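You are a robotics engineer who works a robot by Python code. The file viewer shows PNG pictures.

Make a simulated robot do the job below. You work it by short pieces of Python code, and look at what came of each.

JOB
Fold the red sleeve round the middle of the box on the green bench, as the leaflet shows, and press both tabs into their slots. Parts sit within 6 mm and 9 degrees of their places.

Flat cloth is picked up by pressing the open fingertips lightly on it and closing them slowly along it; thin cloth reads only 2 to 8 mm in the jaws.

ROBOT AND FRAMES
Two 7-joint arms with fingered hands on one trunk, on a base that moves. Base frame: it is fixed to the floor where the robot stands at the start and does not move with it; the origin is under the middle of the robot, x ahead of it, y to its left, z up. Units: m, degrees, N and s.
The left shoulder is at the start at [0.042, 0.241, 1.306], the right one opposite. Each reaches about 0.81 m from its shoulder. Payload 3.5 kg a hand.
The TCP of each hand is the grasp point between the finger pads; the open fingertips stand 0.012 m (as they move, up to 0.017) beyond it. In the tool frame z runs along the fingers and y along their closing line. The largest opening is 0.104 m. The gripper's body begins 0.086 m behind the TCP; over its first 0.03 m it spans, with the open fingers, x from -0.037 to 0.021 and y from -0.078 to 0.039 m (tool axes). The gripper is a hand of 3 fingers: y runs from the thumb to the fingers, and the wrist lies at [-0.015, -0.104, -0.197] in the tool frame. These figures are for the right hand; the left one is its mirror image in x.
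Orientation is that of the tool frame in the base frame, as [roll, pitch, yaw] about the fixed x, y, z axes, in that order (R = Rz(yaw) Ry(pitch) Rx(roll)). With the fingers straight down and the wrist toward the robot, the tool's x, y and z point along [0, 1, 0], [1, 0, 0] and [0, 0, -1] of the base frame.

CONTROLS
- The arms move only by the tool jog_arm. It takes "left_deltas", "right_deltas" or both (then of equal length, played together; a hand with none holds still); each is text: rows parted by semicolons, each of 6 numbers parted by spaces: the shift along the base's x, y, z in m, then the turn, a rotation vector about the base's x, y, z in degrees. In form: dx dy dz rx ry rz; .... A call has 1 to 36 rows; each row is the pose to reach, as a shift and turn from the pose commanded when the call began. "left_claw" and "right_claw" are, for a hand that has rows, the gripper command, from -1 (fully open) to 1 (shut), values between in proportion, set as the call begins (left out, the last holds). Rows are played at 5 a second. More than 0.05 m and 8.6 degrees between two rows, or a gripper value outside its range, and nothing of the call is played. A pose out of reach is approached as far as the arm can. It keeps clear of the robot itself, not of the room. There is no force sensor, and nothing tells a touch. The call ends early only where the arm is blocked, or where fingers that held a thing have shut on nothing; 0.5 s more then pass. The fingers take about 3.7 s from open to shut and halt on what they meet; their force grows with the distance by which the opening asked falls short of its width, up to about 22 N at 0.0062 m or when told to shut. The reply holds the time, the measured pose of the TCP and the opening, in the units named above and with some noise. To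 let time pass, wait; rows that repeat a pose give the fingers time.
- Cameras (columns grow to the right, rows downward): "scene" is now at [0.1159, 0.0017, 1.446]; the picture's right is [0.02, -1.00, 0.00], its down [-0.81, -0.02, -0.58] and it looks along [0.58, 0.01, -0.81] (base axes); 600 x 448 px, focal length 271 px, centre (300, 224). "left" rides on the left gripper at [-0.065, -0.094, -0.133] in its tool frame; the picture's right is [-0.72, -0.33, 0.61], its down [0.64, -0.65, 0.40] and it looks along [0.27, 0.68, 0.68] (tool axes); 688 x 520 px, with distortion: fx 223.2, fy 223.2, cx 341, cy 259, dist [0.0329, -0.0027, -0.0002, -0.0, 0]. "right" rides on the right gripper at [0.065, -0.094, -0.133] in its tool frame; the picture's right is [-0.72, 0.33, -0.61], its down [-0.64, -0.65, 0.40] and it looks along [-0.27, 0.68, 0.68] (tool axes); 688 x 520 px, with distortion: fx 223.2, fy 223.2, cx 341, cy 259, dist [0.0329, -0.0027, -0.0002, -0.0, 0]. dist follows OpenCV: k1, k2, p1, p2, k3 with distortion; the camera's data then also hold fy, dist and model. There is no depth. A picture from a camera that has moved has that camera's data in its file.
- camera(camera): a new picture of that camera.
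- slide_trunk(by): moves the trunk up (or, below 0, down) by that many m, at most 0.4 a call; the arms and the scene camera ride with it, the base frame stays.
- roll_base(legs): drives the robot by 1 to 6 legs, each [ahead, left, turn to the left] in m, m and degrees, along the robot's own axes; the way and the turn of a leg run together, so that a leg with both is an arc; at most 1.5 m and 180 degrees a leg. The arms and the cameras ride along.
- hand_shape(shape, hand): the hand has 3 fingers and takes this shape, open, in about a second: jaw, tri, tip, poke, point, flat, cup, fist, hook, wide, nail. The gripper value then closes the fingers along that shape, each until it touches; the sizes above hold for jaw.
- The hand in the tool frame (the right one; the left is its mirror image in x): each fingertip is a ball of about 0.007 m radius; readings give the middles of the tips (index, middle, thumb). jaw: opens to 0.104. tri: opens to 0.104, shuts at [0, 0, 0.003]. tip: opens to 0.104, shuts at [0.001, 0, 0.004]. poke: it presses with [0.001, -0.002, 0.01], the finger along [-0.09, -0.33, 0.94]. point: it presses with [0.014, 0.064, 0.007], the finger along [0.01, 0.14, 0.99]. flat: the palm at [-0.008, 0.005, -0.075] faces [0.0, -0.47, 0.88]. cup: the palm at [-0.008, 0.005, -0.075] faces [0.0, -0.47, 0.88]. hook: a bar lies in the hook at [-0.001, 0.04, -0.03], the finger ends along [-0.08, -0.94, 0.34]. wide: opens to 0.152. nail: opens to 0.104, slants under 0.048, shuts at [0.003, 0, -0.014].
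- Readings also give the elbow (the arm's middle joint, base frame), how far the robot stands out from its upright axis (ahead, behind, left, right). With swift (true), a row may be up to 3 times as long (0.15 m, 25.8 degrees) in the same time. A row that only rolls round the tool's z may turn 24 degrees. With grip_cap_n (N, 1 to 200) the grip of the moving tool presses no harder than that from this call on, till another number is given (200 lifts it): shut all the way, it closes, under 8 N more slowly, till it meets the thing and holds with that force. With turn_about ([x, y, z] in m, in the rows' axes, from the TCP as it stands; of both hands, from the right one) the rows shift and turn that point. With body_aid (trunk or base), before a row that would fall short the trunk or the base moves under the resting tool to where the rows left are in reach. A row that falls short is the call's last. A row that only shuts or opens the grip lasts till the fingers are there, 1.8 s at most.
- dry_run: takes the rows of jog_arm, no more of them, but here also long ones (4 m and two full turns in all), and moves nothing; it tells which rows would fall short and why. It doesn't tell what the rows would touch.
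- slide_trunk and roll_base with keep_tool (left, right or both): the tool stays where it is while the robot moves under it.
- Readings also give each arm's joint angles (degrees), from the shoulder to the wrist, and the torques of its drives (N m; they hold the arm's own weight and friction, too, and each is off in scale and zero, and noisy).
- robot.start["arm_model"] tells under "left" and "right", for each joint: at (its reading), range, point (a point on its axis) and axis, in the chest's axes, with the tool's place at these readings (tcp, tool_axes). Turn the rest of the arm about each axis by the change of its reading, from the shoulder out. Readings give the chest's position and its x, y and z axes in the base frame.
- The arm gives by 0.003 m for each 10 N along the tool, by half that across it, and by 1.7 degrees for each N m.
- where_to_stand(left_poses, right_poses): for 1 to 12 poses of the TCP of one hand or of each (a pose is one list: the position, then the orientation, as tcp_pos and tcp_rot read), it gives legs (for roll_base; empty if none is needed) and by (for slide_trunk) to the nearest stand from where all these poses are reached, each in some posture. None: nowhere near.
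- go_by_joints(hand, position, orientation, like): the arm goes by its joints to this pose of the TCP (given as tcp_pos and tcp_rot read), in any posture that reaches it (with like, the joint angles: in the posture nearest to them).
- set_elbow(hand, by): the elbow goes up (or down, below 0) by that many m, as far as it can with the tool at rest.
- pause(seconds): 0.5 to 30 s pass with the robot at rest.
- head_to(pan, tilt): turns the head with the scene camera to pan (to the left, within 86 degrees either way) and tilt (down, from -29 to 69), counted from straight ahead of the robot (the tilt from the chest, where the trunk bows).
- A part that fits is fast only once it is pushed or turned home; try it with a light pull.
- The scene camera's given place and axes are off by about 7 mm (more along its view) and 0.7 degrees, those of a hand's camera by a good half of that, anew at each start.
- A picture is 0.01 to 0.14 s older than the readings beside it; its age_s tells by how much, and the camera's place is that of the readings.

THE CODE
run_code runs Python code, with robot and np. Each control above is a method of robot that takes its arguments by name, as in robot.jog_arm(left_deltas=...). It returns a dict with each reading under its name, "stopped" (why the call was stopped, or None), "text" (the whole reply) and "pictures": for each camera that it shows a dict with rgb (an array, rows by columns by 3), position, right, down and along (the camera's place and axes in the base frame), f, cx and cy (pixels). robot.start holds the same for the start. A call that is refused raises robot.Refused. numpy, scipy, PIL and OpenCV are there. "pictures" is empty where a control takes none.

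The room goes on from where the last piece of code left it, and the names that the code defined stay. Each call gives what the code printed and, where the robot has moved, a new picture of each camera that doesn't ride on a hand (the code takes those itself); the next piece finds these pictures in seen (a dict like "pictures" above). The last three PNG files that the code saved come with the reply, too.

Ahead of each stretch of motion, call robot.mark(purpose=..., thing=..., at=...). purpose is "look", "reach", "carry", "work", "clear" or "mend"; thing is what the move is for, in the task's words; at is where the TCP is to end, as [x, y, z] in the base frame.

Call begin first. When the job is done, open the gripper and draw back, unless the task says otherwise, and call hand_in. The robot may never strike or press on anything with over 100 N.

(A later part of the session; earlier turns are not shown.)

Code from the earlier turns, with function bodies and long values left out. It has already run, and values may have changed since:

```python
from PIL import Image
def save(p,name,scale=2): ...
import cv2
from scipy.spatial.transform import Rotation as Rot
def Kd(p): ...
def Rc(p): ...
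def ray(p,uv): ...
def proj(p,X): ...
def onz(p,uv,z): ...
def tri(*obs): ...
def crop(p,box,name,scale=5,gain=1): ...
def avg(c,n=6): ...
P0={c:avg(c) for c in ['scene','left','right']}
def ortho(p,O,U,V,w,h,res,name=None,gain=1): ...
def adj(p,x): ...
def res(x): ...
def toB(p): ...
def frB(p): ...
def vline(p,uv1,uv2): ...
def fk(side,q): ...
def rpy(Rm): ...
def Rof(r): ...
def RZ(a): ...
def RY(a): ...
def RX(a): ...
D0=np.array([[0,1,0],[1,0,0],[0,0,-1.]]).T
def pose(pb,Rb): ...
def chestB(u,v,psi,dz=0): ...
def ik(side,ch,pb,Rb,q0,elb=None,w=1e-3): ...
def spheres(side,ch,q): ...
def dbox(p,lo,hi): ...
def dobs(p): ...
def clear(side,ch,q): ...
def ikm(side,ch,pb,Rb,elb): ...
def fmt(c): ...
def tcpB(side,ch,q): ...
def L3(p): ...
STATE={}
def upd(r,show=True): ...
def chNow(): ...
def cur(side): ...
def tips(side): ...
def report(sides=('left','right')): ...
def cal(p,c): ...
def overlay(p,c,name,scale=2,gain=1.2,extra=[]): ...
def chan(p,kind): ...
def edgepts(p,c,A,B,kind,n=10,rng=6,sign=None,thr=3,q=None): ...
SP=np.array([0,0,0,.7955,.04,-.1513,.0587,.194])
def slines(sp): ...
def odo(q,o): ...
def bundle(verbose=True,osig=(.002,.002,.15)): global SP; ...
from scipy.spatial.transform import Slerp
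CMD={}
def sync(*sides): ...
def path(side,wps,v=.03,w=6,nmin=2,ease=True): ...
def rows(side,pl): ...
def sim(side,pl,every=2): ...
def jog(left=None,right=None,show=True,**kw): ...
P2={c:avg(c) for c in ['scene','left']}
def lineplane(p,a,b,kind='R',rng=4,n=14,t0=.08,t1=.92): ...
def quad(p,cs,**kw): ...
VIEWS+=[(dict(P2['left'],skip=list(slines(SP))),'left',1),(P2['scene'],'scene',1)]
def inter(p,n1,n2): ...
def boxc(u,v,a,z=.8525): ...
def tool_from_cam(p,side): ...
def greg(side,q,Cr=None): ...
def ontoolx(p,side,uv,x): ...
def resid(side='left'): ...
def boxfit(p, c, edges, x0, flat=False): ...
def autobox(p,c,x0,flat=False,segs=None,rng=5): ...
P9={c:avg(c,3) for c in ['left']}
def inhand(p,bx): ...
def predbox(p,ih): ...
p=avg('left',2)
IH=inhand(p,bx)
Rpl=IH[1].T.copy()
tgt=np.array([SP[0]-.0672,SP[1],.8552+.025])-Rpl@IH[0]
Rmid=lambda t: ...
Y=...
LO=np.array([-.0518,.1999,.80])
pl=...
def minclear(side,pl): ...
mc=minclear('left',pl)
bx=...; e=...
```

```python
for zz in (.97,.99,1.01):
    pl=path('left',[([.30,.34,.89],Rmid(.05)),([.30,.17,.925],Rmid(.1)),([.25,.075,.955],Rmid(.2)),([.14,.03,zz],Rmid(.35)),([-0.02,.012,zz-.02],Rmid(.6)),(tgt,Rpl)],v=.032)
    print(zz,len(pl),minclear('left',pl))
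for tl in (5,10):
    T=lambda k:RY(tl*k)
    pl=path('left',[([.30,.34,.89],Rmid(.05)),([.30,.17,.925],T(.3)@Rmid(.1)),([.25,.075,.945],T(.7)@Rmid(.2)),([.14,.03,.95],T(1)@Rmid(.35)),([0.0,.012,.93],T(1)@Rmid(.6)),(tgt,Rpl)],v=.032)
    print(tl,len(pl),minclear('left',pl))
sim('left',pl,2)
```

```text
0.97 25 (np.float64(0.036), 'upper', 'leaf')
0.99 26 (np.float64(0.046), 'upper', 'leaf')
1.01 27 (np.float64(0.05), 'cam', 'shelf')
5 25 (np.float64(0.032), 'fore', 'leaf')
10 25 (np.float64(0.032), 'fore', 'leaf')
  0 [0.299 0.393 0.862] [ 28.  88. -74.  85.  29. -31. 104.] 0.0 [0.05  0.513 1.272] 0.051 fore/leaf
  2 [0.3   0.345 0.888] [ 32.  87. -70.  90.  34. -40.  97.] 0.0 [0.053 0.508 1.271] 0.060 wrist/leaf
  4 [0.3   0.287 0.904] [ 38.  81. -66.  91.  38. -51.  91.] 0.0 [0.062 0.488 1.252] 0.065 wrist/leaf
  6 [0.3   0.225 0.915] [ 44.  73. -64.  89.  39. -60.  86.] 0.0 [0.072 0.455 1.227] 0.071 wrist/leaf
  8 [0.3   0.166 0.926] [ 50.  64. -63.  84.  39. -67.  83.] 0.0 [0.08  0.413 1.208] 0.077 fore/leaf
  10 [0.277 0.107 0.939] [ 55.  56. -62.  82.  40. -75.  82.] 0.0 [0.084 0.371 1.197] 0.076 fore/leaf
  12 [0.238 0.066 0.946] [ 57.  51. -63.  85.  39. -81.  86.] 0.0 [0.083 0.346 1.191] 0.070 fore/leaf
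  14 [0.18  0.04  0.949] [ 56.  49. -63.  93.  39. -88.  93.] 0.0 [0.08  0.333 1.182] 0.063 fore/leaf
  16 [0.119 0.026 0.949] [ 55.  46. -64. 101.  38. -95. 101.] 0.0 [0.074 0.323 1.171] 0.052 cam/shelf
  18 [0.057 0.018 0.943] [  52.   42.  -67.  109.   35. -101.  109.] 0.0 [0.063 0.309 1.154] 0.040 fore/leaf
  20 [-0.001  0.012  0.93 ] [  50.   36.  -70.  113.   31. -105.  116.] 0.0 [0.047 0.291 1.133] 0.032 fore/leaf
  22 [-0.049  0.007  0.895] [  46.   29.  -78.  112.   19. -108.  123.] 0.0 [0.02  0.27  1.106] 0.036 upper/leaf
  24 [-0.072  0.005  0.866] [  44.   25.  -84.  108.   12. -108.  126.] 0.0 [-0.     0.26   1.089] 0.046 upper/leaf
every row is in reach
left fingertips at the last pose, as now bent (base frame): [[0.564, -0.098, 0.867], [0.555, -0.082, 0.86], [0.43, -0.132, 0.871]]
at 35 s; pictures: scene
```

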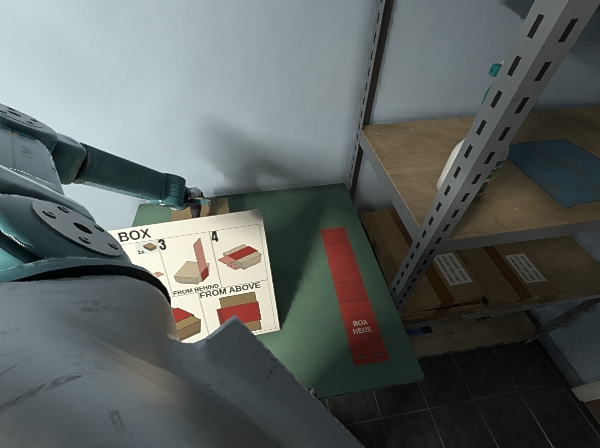

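```python
zz=.982
pl=path('left',[([.30,.34,.89],Rmid(.05)),([.30,.17,.925],Rmid(.1)),([.25,.075,.955],Rmid(.2)),([.14,.03,zz],Rmid(.35)),([-0.02,.014,zz-.02],Rmid(.6)),(tgt,Rpl)],v=.032)
print(minclear('left',pl));t_=robot.dry_run(left_deltas=rows('left',pl))['text'];print(t_)
assert t_.startswith('every')
r=jog(left=pl)
print(STATE['left_fingertips'],resid())
P10={c:avg(c,2) for c in ['left','right','scene']}
save(P10['left'],'left.png');save(P10['right'],'right.png')
bx,e=autobox(P10['left'],'left',predbox(P10['left'],IH));print(bx,e,inhand(P10['left'],bx)[0])
```

```text
(np.float64(0.041), 'upper', 'leaf')
every row is in reach
left fingertips at the last pose, as now bent (base frame): [[0.564, -0.098, 0.867], [0.555, -0.082, 0.86], [0.43, -0.132, 0.871]]
{"left joints allow a turn about the tool's z of": [360.0, -50.0]} time: 40.6
left_tcp_pos: [0.4979, -0.1136, 0.8671]
left_tcp_rot: [-178.5, 4.7, 107.6]
left_width: 0.118
left_shape: wide
left_fingertips: [[-0.0074, 0.0662, -0.0026], [0.0106, 0.0633, 0.0037], [-0.0014, -0.0712, -0.0037]]
left_joint angles: [53.9, 24.9, -95.0, 108.2, 21.0, -105.2, 136.3]
left_joint torques: [10.22, -0.15, 4.14, 2.93, -0.6, -0.2, -0.02]
left_elbow: [0.5074, 0.1361, 1.1224]
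right_tc
t 40.6 base [-0.4068  0.2248] -50.5 chest [-0.3965  0.2038  1.3069]
left tcp [-0.0719  0.0032  0.8671] y [ 0.999 -0.035 -0.026] z [-0.029 -0.081 -0.996] w 0.118 
   q [53.9, 24.9, -95.0, 108.2, 21.0, -105.2, 136.3] tau [10.22, -0.15, 4.14, 2.93, -0.6, -0.2, -0.02] 
   elbow [0.0205 0.2354 1.1224] 0.048 upper/leaf tips [[-0.0059, -0.0063, 0.8686], [-0.0084, 0.0112, 0.8609], [-0.143, 0.0046, 0.8728]]
[[-0.0074, 0.0662, -0.0026], [0.0106, 0.0633, 0.0037], [-0.0014, -0.0712, -0.0037]] [-0.41 -0.32 -0.15  0.28 -0.18  0.15 -0.02]
[-0.074   0.0049  0.881  -1.6621  1.6891 -0.4598] [ 0.4 -0.1  0.3 -0.2 -0.3  0.5  0.1 -0.3] [-0.0016 -0.0008 -0.0139]
at 41 s; pictures: scene, left.png, right.png
```

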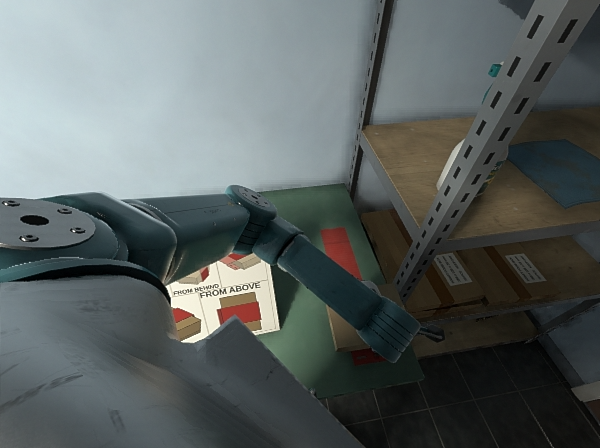

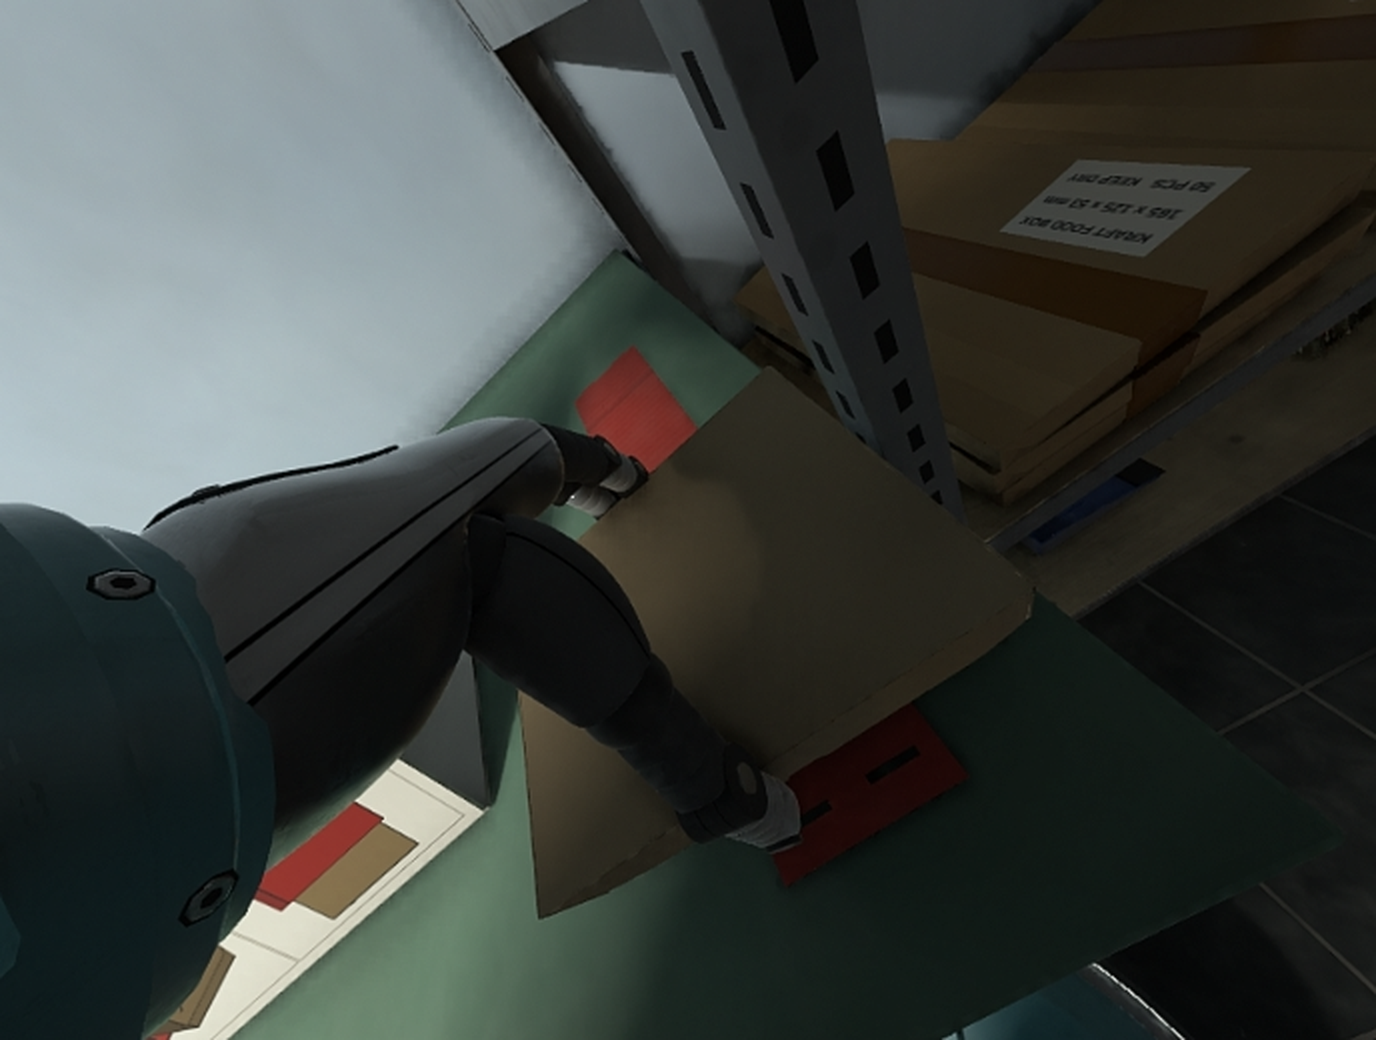

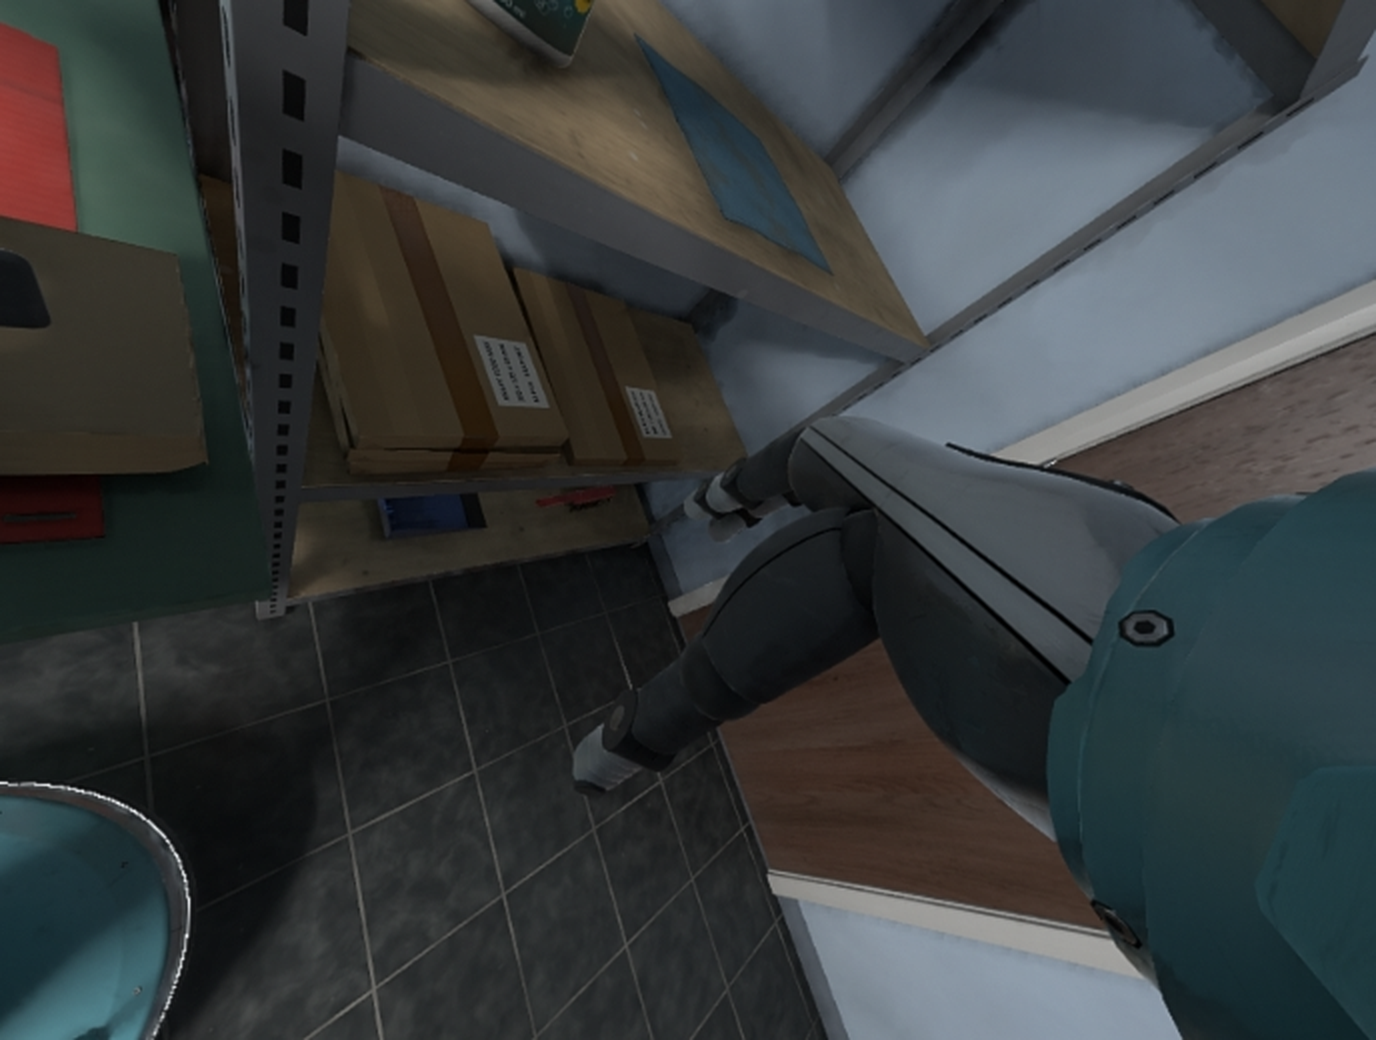

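```python
P10['left']=avg('left',8)
pb=dict(P10['left']);pb['rgb']=np.clip(pb['rgb']*2.5,0,255).astype(np.uint8)
crop(pb,(370,335,500,455),'a.png',8,1.3)
crop(P10['left'],(275,160,365,245),'b.png',10,1.2)
nNe=lineplane(pb,(394,443),(483,388),kind='red',rng=3);nR=lineplane(pb,(457,352),(483,387),kind='red',rng=3);nL=lineplane(pb,(386,428),(393.5,442),kind='red',rng=3)
cNL,cNR=inter(pb,nNe,nL),inter(pb,nNe,nR);print(cNL,cNR)
q=cal(pb,'left')
for z in(.800,.8022,.804):print(z,toB(onz(q,cNL,z)),toB(onz(q,cNR,z)))
VIEWS.append((dict(pb,skip=['c1','c2','c3']),'left',1))
bundle(False);bundle()
```

```text
[392.2823 443.1033] [484.4895 387.9226]
0.8 [-0.1539  0.0463  0.8   ] [-0.1541 -0.0345  0.8   ]
0.8022 [-0.154   0.0453  0.8022] [-0.1542 -0.0347  0.8022]
0.804 [-0.1541  0.0445  0.804 ] [-0.1544 -0.0348  0.804 ]
0 L 24 -0.01 0.06 | 0 R 24 -0.04 0.07 | 0 N 6 0.09 0.04 | 0 c1 6 -0.1 0.08 | 0 c2 6 0.17 0.07 | 0 c3 6 0.07 0.09 | 1 L 19 0.07 0.05 | 1 R 17 -0.08 0.05 | 1 c1 6 -0.23 0.13 | 1 c2 6 -0.41 0.1 | 1 c3 6 -0.04 0.1 | 2 L 24 0.02 0.08 | 2 R 24 0.0 0.06 | 2 N 6 0.09 0.06 | 2 c1 6 0.1 0.05 | 2 c2 6 0.14 0.07 | 2 c3 6 0.1 0.09 | 3 L 24 0.01 0.02 | 3 R 24 0.04 0.07 | 3 N 6 -0.02 0.04 | 3 c1 6 -0.05 0.1 | 3 c2 6 0.12 0.06 | 3 c3 6 -0.46 0.19 | 4 L 20 -0.07 0.05 | 4 R 23 -0.01 0.06 | 4 c1 6 0.29 0.11 | 4 c2 6 0.02 0.09 | 4 c3 6 0.14 0.25 | 5 R 24 0.02 0.04 | 5 N 2 -0.56 0.01 | 5 c1 2 -0.22 0.03 | 5 c2 2 -0.37 0.03 | 5 c3 1 -0.3 0.0 | 7 L 24 0.01 0.04 | 7 R 24 0.0 0.07 | 7 N 6 -0.04 0.05 | 7 c1 6 -0.04 0.08 | 7 c2 6 0.08 0.08 | 7 c3 6 0.09 0.08 | 8 L 3 -0.08 0.04 | 8 R 10 0.03 0.06 | 8 N 6 0.01 0.05 | 
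cost 19.668351774881664
scene [-0.0044 -0.0004  0.0025] [-0.2825 -0.4001  0.0633]
left [ 0.001  -0.0008 -0.0013] [-0.1167  0.0842  0.3755]
right [-0.0023 -0.0005 -0.0076] [ 0.3312  0.5799 -0.2205]
SP [-0.0047  0.0046 -0.0787  0.8022  0.0399 -0.1489  0.0564  0.191 ] [0.0017 0.0018 0.1563 0.0027 0.0001 0.0005 0.0004 0.0006] {0: array([-0.0002,  0.0002, -0.0096]), 1: array([ 0.0002, -0.0002,  0.0096])}
bFR [0.3852 0.2151 0.8526]
bNR [0.2594 0.2138 0.8521]
benchFR [ 0.458  -0.0898  0.7982]
leafBR [-0.0519  0.1996  0.8021]
bFL [0.382  0.3795 0.8552]
at 41 s; pictures: a.png, b.png
```

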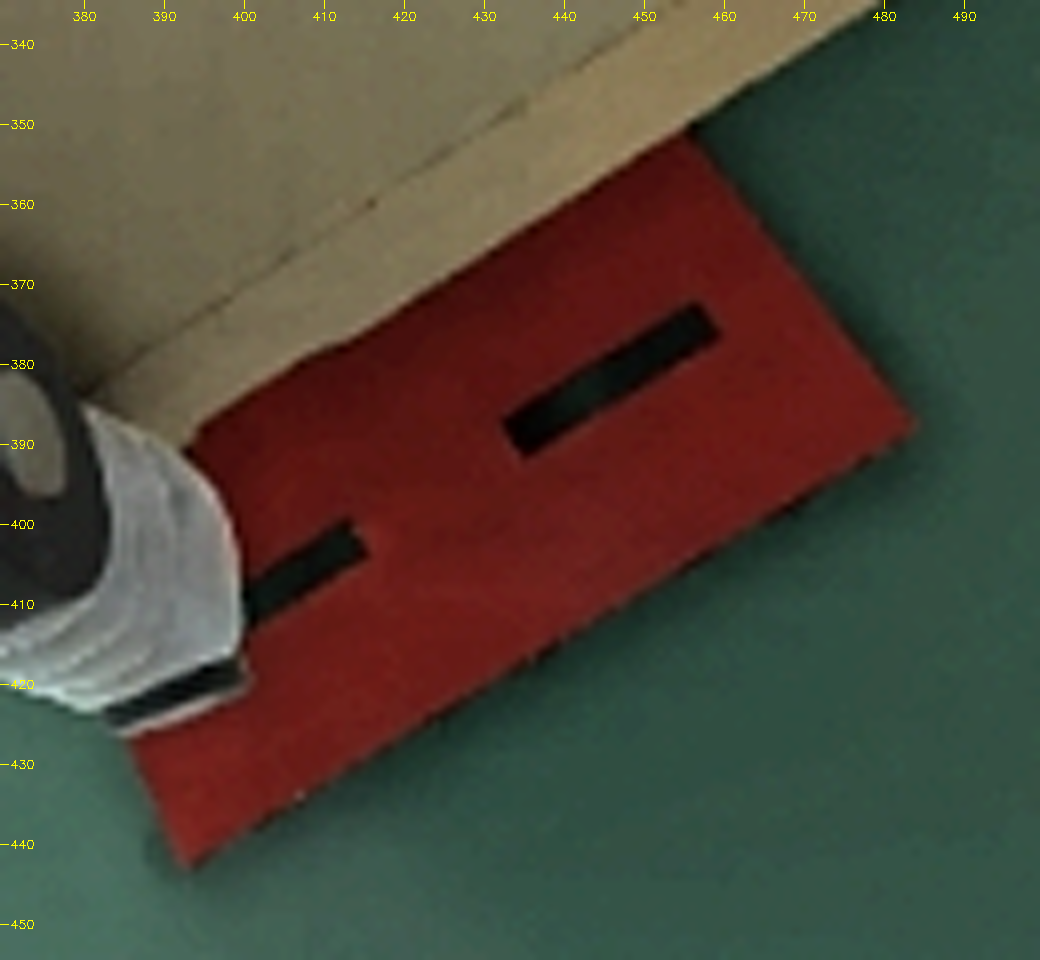

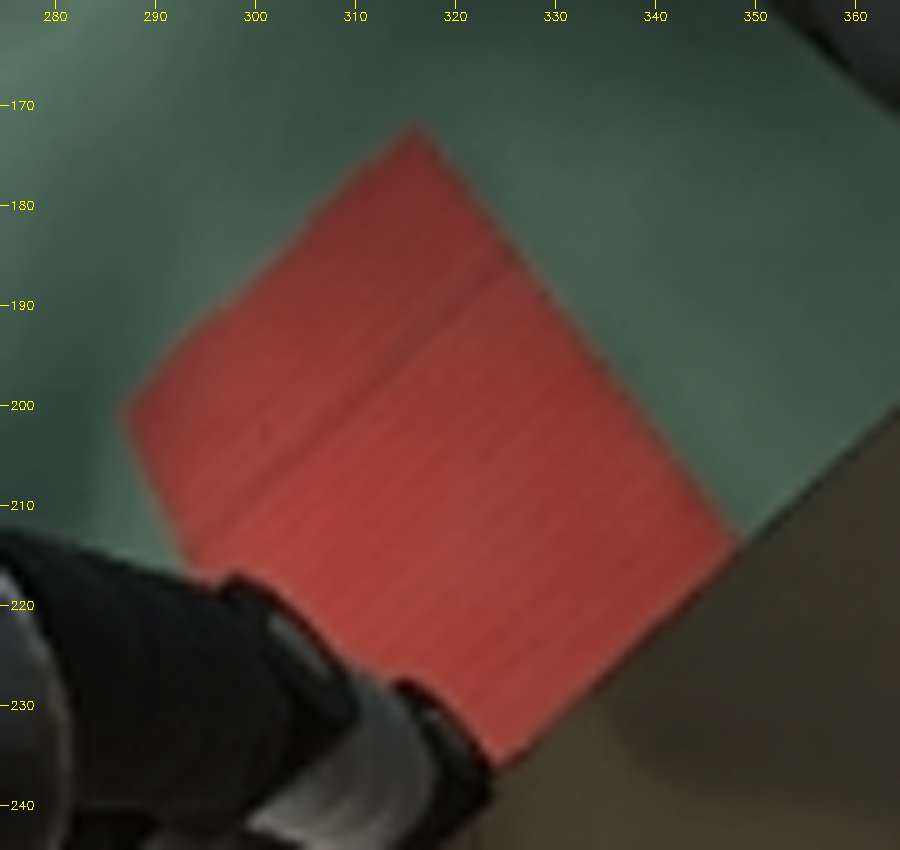

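```python
q=cal(pb,'left')
for uv in [(432.3,387.2),(456.5,372),(459.7,376.5),(435.2,391.8),(413,399),(415.8,403.6)]:print(toB(onz(q,uv,SP[3])))
BW,BLn=.1255,.1655
ed={'F':((383,184),(291,269),dict(rng=2.5,kind='red')),'R':((386,184),(516,293),dict(rng=2.5,kind='red',t1=.65,t0=.2)),'N':((514,297),(384,381),dict(rng=2)),'L':((269,457),(260,352),dict(kind='red',rng=3))}
print(boxfit(pb,'left',ed,bx))
# use the well-lit picture from the lift (same grip)
b0,e=autobox(p,'left',predbox(p,IH));print(b0,e);print(predbox(pb,inhand(p,b0)))
qr=cal(P10['right'],'right');qs_=cal(P10['scene'],'scene')
print('FR',*[ (toB(a),b) for a,b in [tri((q,(384.5,183)),(qr,(88,126.5)))]])
print('NR',*[ (toB(a),b) for a,b in [tri((q,(516.5,294)),(qr,(102,215.5)))]])
a=np.concatenate([p['rgb'][160:470,240:540],pb['rgb'][160:470,240:540]],1);Image.fromarray(cv2.resize(a,None,fx=2.5,fy=2.5,interpolation=cv2.INTER_CUBIC)).save('a.png')
crop(avg('right',6),(0,100,130,280),'b.png',6,2.5)
```

```text
[-0.1383 -0.0041  0.8022]
[-0.1383 -0.0259  0.8022]
[-0.1416 -0.0258  0.8022]
[-0.1416 -0.0041  0.8022]
[-0.138   0.0139  0.8022]
[-0.1414  0.0138  0.8022]
(array([-0.0738,  0.0045,  0.8809, -2.267 ,  1.8995, -0.9956]), array([-0.3, -0.2, -0.5,  0.2, -0.2,  0. ,  0. , -0.4]))
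[ 0.2995  0.4     0.87    4.2746 -0.1734  5.4052] [ 0.7  0.1  0.3  0.   0.1 -0.5 -0.1  0.7]
[-0.0729  0.0045  0.8812 -0.2406  0.9131 -0.8865]
FR (array([-0.0085, -0.079 ,  0.8785]), [array([-1.1, -0.4]), array([0.8, 1. ])])
NR (array([-0.1366, -0.0772,  0.8887]), [array([ 1.2, -4.4]), array([-2.1,  1.1])])
at 41 s; pictures: a.png, b.png
```

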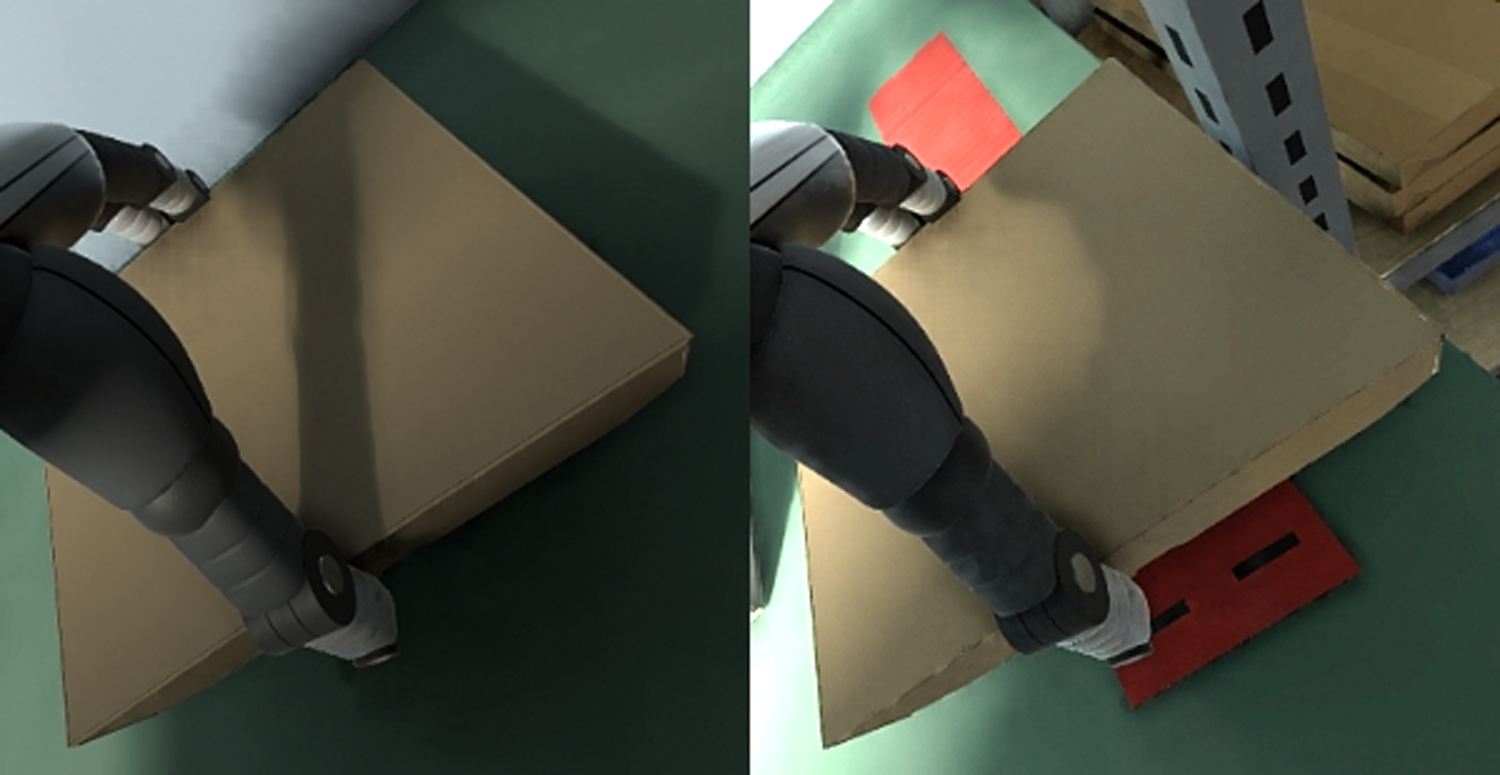

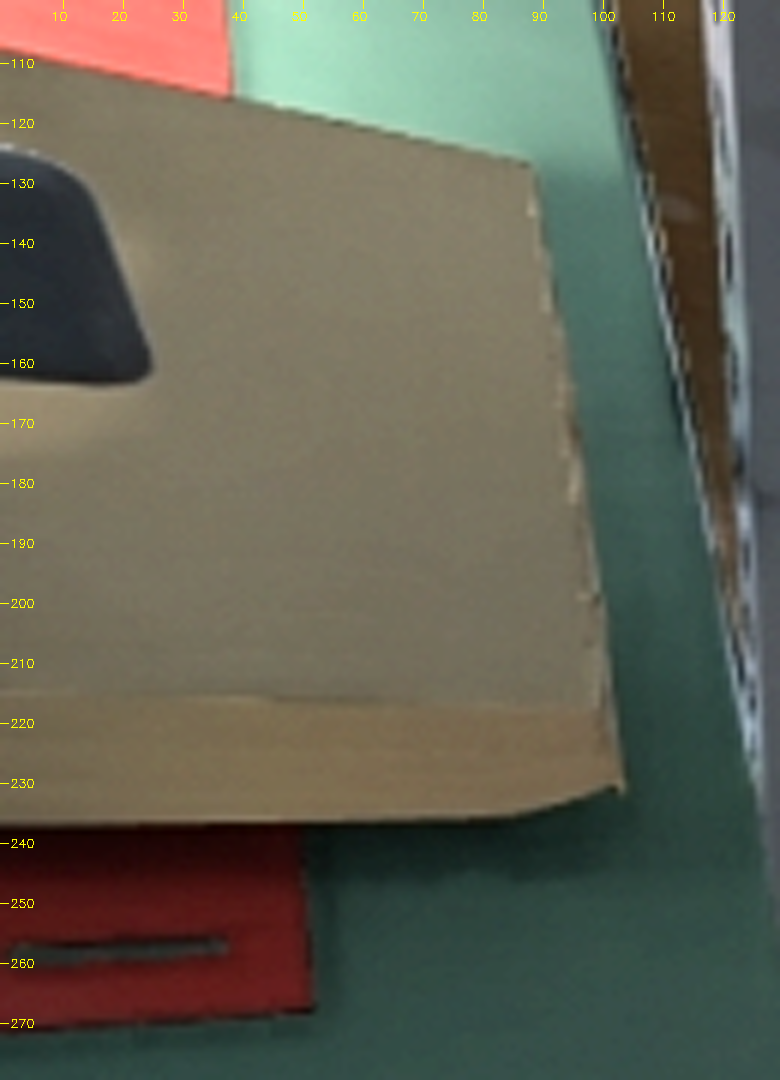

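```python
bnow=np.array([-.0731,.0045,.881]);Rcorr=Rof([.7,-1.0,.75]);btg=np.array([-.0720,.0048,.8532])
pc,Rc_=CMD['left'];pm=tool_from_cam(pb,'left')[0]
pn=pc+(btg+Rcorr@(pm-bnow))-pm
robot.mark(purpose='carry',thing='box',at=L3(frB(pn)))
pl=path('left',[(pn+[0,0,.008],Rcorr@Rc_),(pn,None)],v=.007)
r=jog(left=pl);print(resid())
P11={c:avg(c,6) for c in ['left']}
pb=dict(P11['left']);pb['rgb']=np.clip(pb['rgb']*2.5,0,255).astype(np.uint8)
bx,e=autobox(pb,'left',predbox(pb,IH));print(bx,e)
bx,e=autobox(pb,'left',bx,flat=True);print(bx,e)
overlay(pb,'left','left.png',gain=1,extra=boxc(-.0723,.0048,0,.854)+[[-.1538,.0448,.802],[-.1538,-.035,.802]])
```

```text
{"left joints allow a turn about the tool's z of": [360.0, -50.0]} time: 42.1
left_tcp_pos: [0.5003, -0.1109, 0.8389]
left_tcp_rot: [179.9, 3.7, 108.1]
left_width: 0.118
left_shape: wide
left_fingertips: [[-0.0074, 0.0662, -0.0026], [0.0115, 0.0621, 0.0028], [-0.0014, -0.0712, -0.0037]]
left_joint angles: [52.7, 23.2, -97.4, 102.8, 19.3, -102.8, 137.3]
left_joint torques: [9.05, -0.6, 3.31, 2.5, -0.12, 0.1, -0.06]
left_elbow: [0.4994, 0.1291, 1.1139]
right_tcp_po
t 42.1 base [-0.4068  0.2248] -50.5 chest [-0.3969  0.2041  1.3054]
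left tcp [-0.0687  0.0049  0.8389] y [ 1.    -0.024  0.002] z [ 0.    -0.065 -0.998] w 0.118 
   q [52.7, 23.2, -97.4, 102.8, 19.3, -102.8, 137.3] tau [9.05, -0.6, 3.31, 2.5, -0.12, 0.1, -0.06] 
   elbow [0.0106 0.2315 1.1139] 0.050 upper/leaf tips [[-0.0027, -0.0039, 0.8421], [-0.0064, 0.0147, 0.8355], [-0.1399, 0.0055, 0.8426]]
[-1.52 -0.61 -0.85 -0.11  0.31  0.48 -0.06]
[-0.0712  0.0055  0.8547 -0.4609  0.8779  0.0687] [-0.3  0.1 -0.2  0.2 -0.2  0.4  0.1 -0.3]
[-0.0707  0.0052  0.8546  0.0002  0.0001 -0.0198] [ 1.4 -0.9  0.3 -0.1 -0.5  0.8  0.5 -0.8  0.   0. ]
at 42 s; pictures: scene, left.png
```

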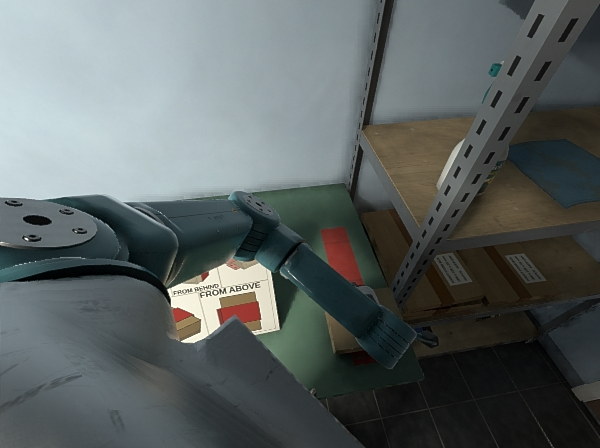

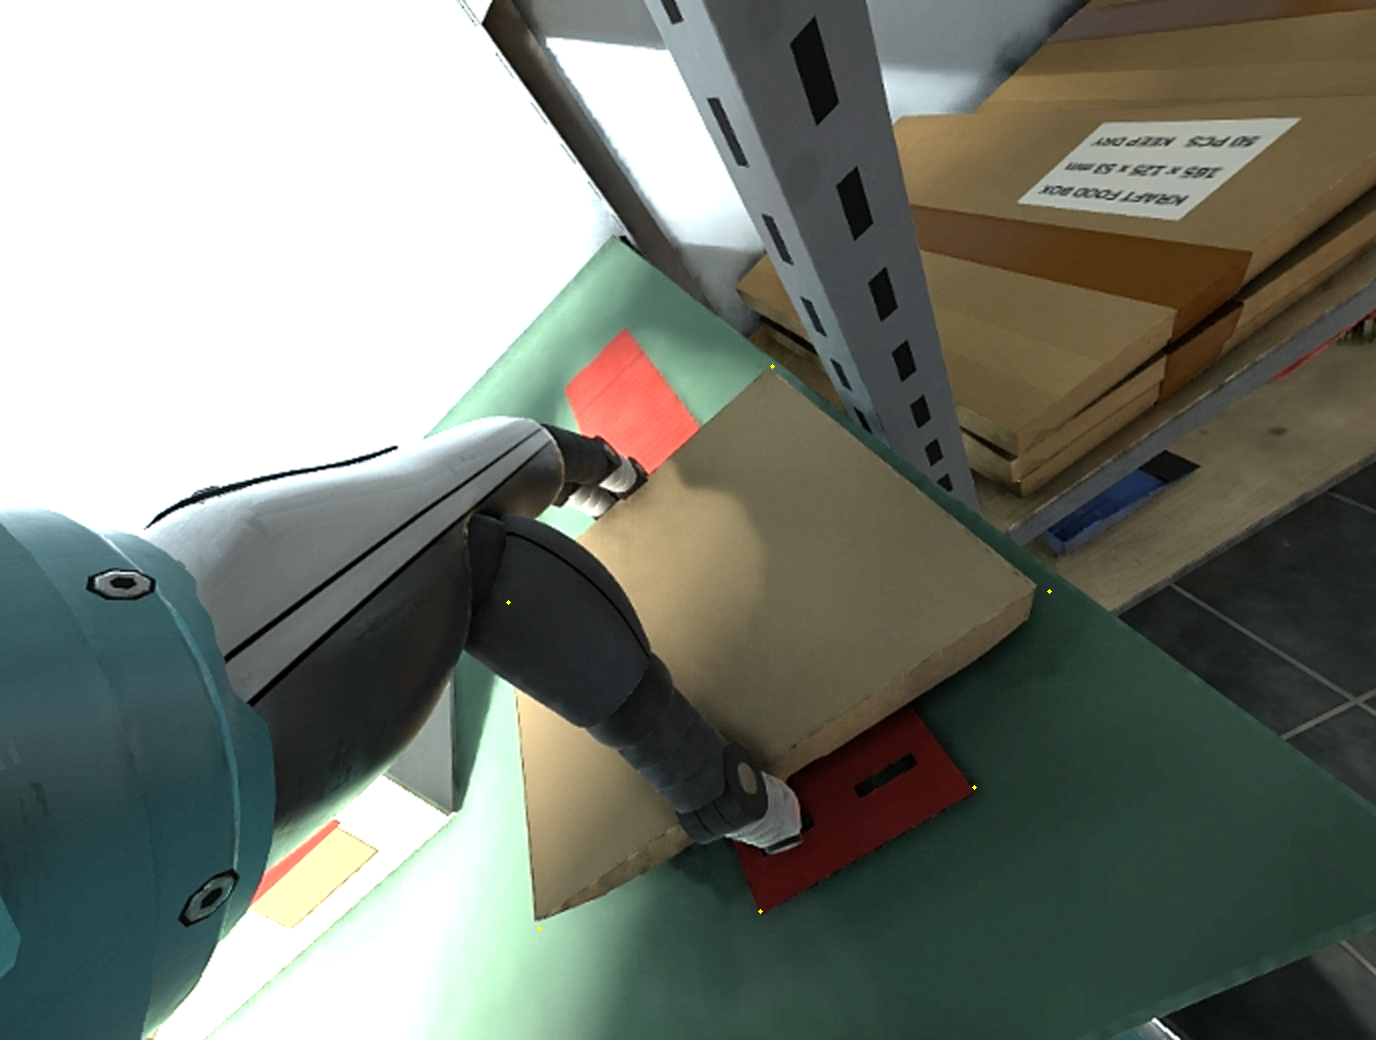

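```python
print('right wall',toB(onz(cal(P10['right'],'right'),(387,446),0)),toB(onz(cal(P10['right'],'right'),(337,308),0)))
Rh=RZ(-65)@D0
pl=[CMD['left']]*4+path('left',[(CMD['left'][0]+[0,0,.05],None),([-.03,.012,.98],RZ(-20)@D0),([.10,.015,1.03],Rh)],v=.035,w=7)
sim('left',pl,2);print(minclear('left',pl))
q=np.array(STATE['left_joint angles'])
for p_,Rm in pl:q,e=ik('left',chNow(),p_,Rm,q)
for t in np.linspace(0,1,11):
    ch=chestB(-.407-.018*t,.225-.335*t,-50.5+10*t)
    q,e=ik('left',ch,pl[-1][0],Rh,q);print(round(t,1),np.round(q),round(e,4),tcpB('left',ch,q)[1],fmt(clear('left',ch,q)),fmt(clear('right',ch,STATE['right_joint angles'])))
for nm,pb_,Rp in [('pinch',[.15,.005,.81],RZ(-90)@D0),('lift30',[.125,.005,.885],RY(-30)@RZ(-90)@D0),('lift60',[.065,.005,.94],RY(-60)@RZ(-90)@D0),('lift85',[0,.005,.957],RY(-85)@RZ(-90)@D0),('hook',[.19,-.08,.78],RZ(-80)@D0)]:
    for elb in [(0,0,-1),(0,1,-1),(0,1,0)]:
        q,e=ikm('left',ch,pb_,Rp,elb);print(nm,elb,np.round(q),round(e,4),np.round(tcpB('left',ch,q)[1],2),fmt(clear('left',ch,q)))
```

```text
right wall [-1.1131 -1.1266  0.    ] [-0.2637 -1.1191  0.    ]
  0 [-0.071  0.006  0.839] [  53.   23.  -97.  103.   20. -103.  137.] 0.0 [0.01  0.233 1.112] 0.050 upper/leaf
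  2 [-0.071  0.006  0.839] [  53.   23.  -97.  103.   20. -103.  137.] 0.0 [0.01  0.233 1.112] 0.050 upper/leaf
  4 [-0.071  0.006  0.851] [  53.   24.  -97.  105.   20. -104.  137.] 0.0 [0.013 0.233 1.116] 0.049 upper/leaf
  6 [-0.068  0.006  0.91 ] [  59.   26.  -94.  115.   25. -111.  133.] 0.0 [0.032 0.232 1.141] 0.051 upper/leaf
  8 [-0.036  0.011  0.973] [  68.   35.  -92.  125.   31. -108.  119.] 0.0 [0.069 0.254 1.19 ] 0.079 fore/leaf
  10 [-0.003  0.013  0.999] [ 73.  45. -92. 128.  33. -95. 103.] 0.0 [0.09  0.296 1.224] 0.092 palm/shelf
  12 [0.034 0.014 1.018] [ 78.  55. -91. 128.  37. -79.  85.] 0.0 [0.1   0.343 1.25 ] 0.089 palm/shelf
  14 [0.075 0.015 1.028] [ 81.  63. -91. 121.  46. -62.  63.] 0.0 [0.1   0.379 1.267] 0.086 palm/shelf
  16 [0.1   0.015 1.03 ] [ 82.  65. -92. 116.  54. -54.  48.] 0.0 [0.099 0.391 1.273] 0.084 palm/shelf
every row is in reach
left fingertips at the last pose, as now bent (base frame): [[0.699, -0.097, 1.031], [0.708, -0.081, 1.026], [0.606, 0.005, 1.033]]
(np.float64(0.049), 'upper', 'leaf')
0.0 [ 82.  64. -92. 115.  53. -54.  49.] 0.0 [0.1032 0.39   1.2738] 0.084 palm/shelf 0.266 palm/shelf
0.1 [ 82.  69. -92. 119.  53. -52.  47.] 0.0 [0.0935 0.3904 1.2773] 0.084 palm/shelf 0.260 palm/shelf
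0.2 [ 81.  74. -93. 122.  54. -51.  44.] 0.0 [0.0806 0.3904 1.2814] 0.084 palm/shelf 0.254 palm/shelf
0.3 [ 81.  79. -93. 125.  55. -48.  41.] 0.0 [0.0644 0.3896 1.286 ] 0.084 palm/shelf 0.248 palm/shelf
0.4 [ 81.  84. -94. 127.  57. -46.  36.] 0.0 [0.0451 0.3875 1.2911] 0.084 palm/shelf 0.243 palm/shelf
0.5 [ 80.  89. -94. 128.  60. -43.  31.] 0.0 [0.023  0.3832 1.2965] 0.084 palm/shelf 0.237 palm/shelf
0.6 [ 80.  94. -95. 129.  65. -41.  24.] 0.0 [-0.0012  0.3763  1.3021] 0.084 palm/shelf 0.231 palm/shelf
0.7 [ 79.  98. -95. 129.  70. -38.  16.] 0.0 [-0.0267  0.3662  1.3078] 0.084 palm/shelf 0.226 palm/shelf
0.8 [ 79. 103. -95. 128.  77. -36.   6.] 0.0 [-0.0524  0.3527  1.3137] 0.084 palm/shelf 0.220 palm/shelf
0.9 [ 78. 106. -95. 126.  84. -35.  -4.] 0.0 [-0.0774  0.3358  1.3192] 0.084 palm/shelf 0.215 palm/shelf
1.0 [ 78. 110. -95. 124.  93. -34. -16.] 0.0 [-0.1011  0.3158  1.3237] 0.084 palm/shelf 0.209 palm/shelf
pinch (0, 0, -1) [ 17.  15.  48.  71.  37. -96. -97.] 0.0 [-0.11  0.07  1.03] 0.055 palm/bench
pinch (0, 1, -1) [  1.  41.  10.  71.  79. -69. -80.] 0.0 [-0.09  0.19  1.08] 0.018 fore/leaf
pinch (0, 1, 0) [  7.  63. -30.  71. 114. -45. -83.] 0.0 [-0.04  0.22  1.16] 0.003 fore/leaf
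lift30 (0, 0, -1) [   1.   -3.   53.  112.   43.  -89. -107.] 0.0 [-0.23  0.05  1.  ] 0.063 wrist/leaf
lift30 (0, 1, -1) [-28.  33.  25. 112.  62. -49. -75.] 0.0 [-0.2   0.25  1.08] 0.063 wrist/leaf
lift30 (0, 1, 0) [-43.  64.  11. 112.  55. -18. -43.] 0.0 [-0.11  0.3   1.2 ] 0.062 fore/leaf
lift60 (0, 0, -1) [ -15.  -23.   57.  130.   62.  -68. -138.] 0.0116 [-0.36  0.02  1.03] 0.074 palm/shelf
lift60 (0, 1, -1) [-53.  28.  18. 130.   7. -12. -45.] 0.0 [-0.29  0.29  1.14] 0.070 palm/shelf
lift60 (0, 1, 0) [-61.  55.   8. 130. -60. -29.  36.] 0.0 [-0.18  0.33  1.21] 0.070 palm/shelf
lift85 (0, 0, -1) [ -58.   10.   10.  123. -164.  -23.   92.] 0.0 [-0.39  0.25  1.14] 0.079 cam/bench
lift85 (0, 1, -1) [ -58.   40.  -10.  123. -112.  -46.   49.] 0.0 [-0.26  0.31  1.17] 0.079 cam/bench
lift85 (0, 1, 0) [ -55.   48.  -16.  123. -105.  -54.   45.] 0.0 [-0.22  0.32  1.17] 0.079 cam/bench
hook (0, 0, -1) [ 24.  15.  35.  57.  37. -76. -85.] 0.0 [-0.08  0.04  1.04] -0.014 palm/shelf
hook (0, 1, -1) [ 18.  37.  -8.  57.  76. -55. -70.] 0.0 [-0.06  0.12  1.08] -0.014 palm/shelf
hook (0, 1, 0) [ 29.  52. -50.  57. 109. -37. -71.] 0.0 [-0.01  0.15  1.13] -0.014 palm/shelf
at 42 s; pictures: scene
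```

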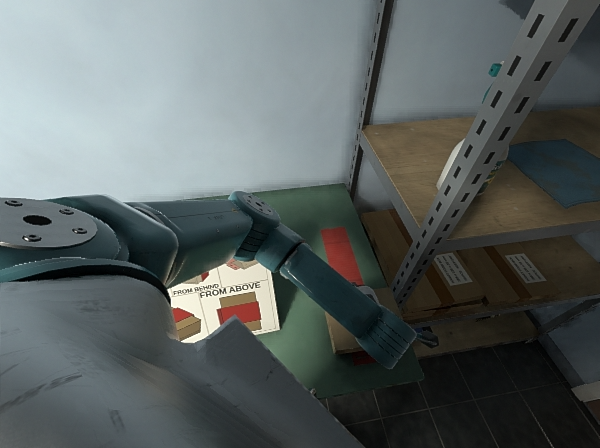

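```python
Rh=RZ(-70)@D0
robot.mark(purpose='clear',thing='box',at=L3(frB([.11,.012,.97])))
pl=[CMD['left']]*5+path('left',[(CMD['left'][0]+[0,0,.045],None),([-.035,.012,.95],RZ(-22)@D0),([.11,.012,.97],Rh)],v=.035,w=7)
mc=minclear('left',pl);print(mc,len(pl));t_=robot.dry_run(left_deltas=rows('left',pl))['text'];print(t_)
assert mc[0]>.04 and t_.startswith('every')
r=jog(left=pl,left_claw=-.95)
robot.mark(purpose='reach',thing='red sleeve',at=L3(frB([.14,.005,.81])))
r=upd(robot.hand_shape(shape='nail',hand='left'),False);print(STATE['left_fingertips'],STATE['left_width'])
P12={c:avg(c,4) for c in ['left','right','scene']}
save(P12['left'],'left.png');save(P12['right'],'right.png')
```

```text
(np.float64(0.049), 'upper', 'leaf') 19
every row is in reach
left fingertips at the last pose, as now bent (base frame): [[0.705, -0.1, 0.971], [0.715, -0.085, 0.966], [0.621, 0.01, 0.973]]
{"left joints allow a turn about the tool's z of": [10.0, -150.0]} time: 47.3
left_tcp_pos: [0.6662, -0.0448, 0.9684]
left_tcp_rot: [179.9, 0.3, 39.5]
left_width: 0.1485
left_shape: wide
left_fingertips: [[-0.0061, 0.0806, -0.0118], [0.0112, 0.0799, -0.0123], [-0.0005, -0.0822, -0.0142]]
left_joint angles: [82.4, 62.2, -102.9, 107.5, 50.9, -39.5, 44.9]
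left_joint torques: [11.07, 2.15, 6.09, 1.05, -0.29, 0.55, 0.05]
left_elbow: [0.5396, 0.2976, 1.2677]
right_tcp_
t 47.3 base [-0.4068  0.2248] -50.5 chest [-0.3965  0.2038  1.3049]
left tcp [0.1097 0.0118 0.9684] y [ 0.342 -0.94   0.002] z [-0.004 -0.003 -1.   ] w 0.1485 
   q [82.4, 62.2, -102.9, 107.5, 50.9, -39.5, 44.9] tau [11.07, 2.15, 6.09, 1.05, -0.29, 0.55, 0.05] 
   elbow [0.1048 0.3769 1.2677] 0.081 palm/shelf tips [[0.1316, -0.0659, 0.9804], [0.1476, -0.0594, 0.9808], [0.0812, 0.089, 0.9825]]
[[0.0002, 0.0588, 0.0023], [0.0085, -0.0022, -0.0433], [-0.0012, -0.06, 0.0009]] 0.0934
at 48 s; pictures: scene, left.png, right.png
```

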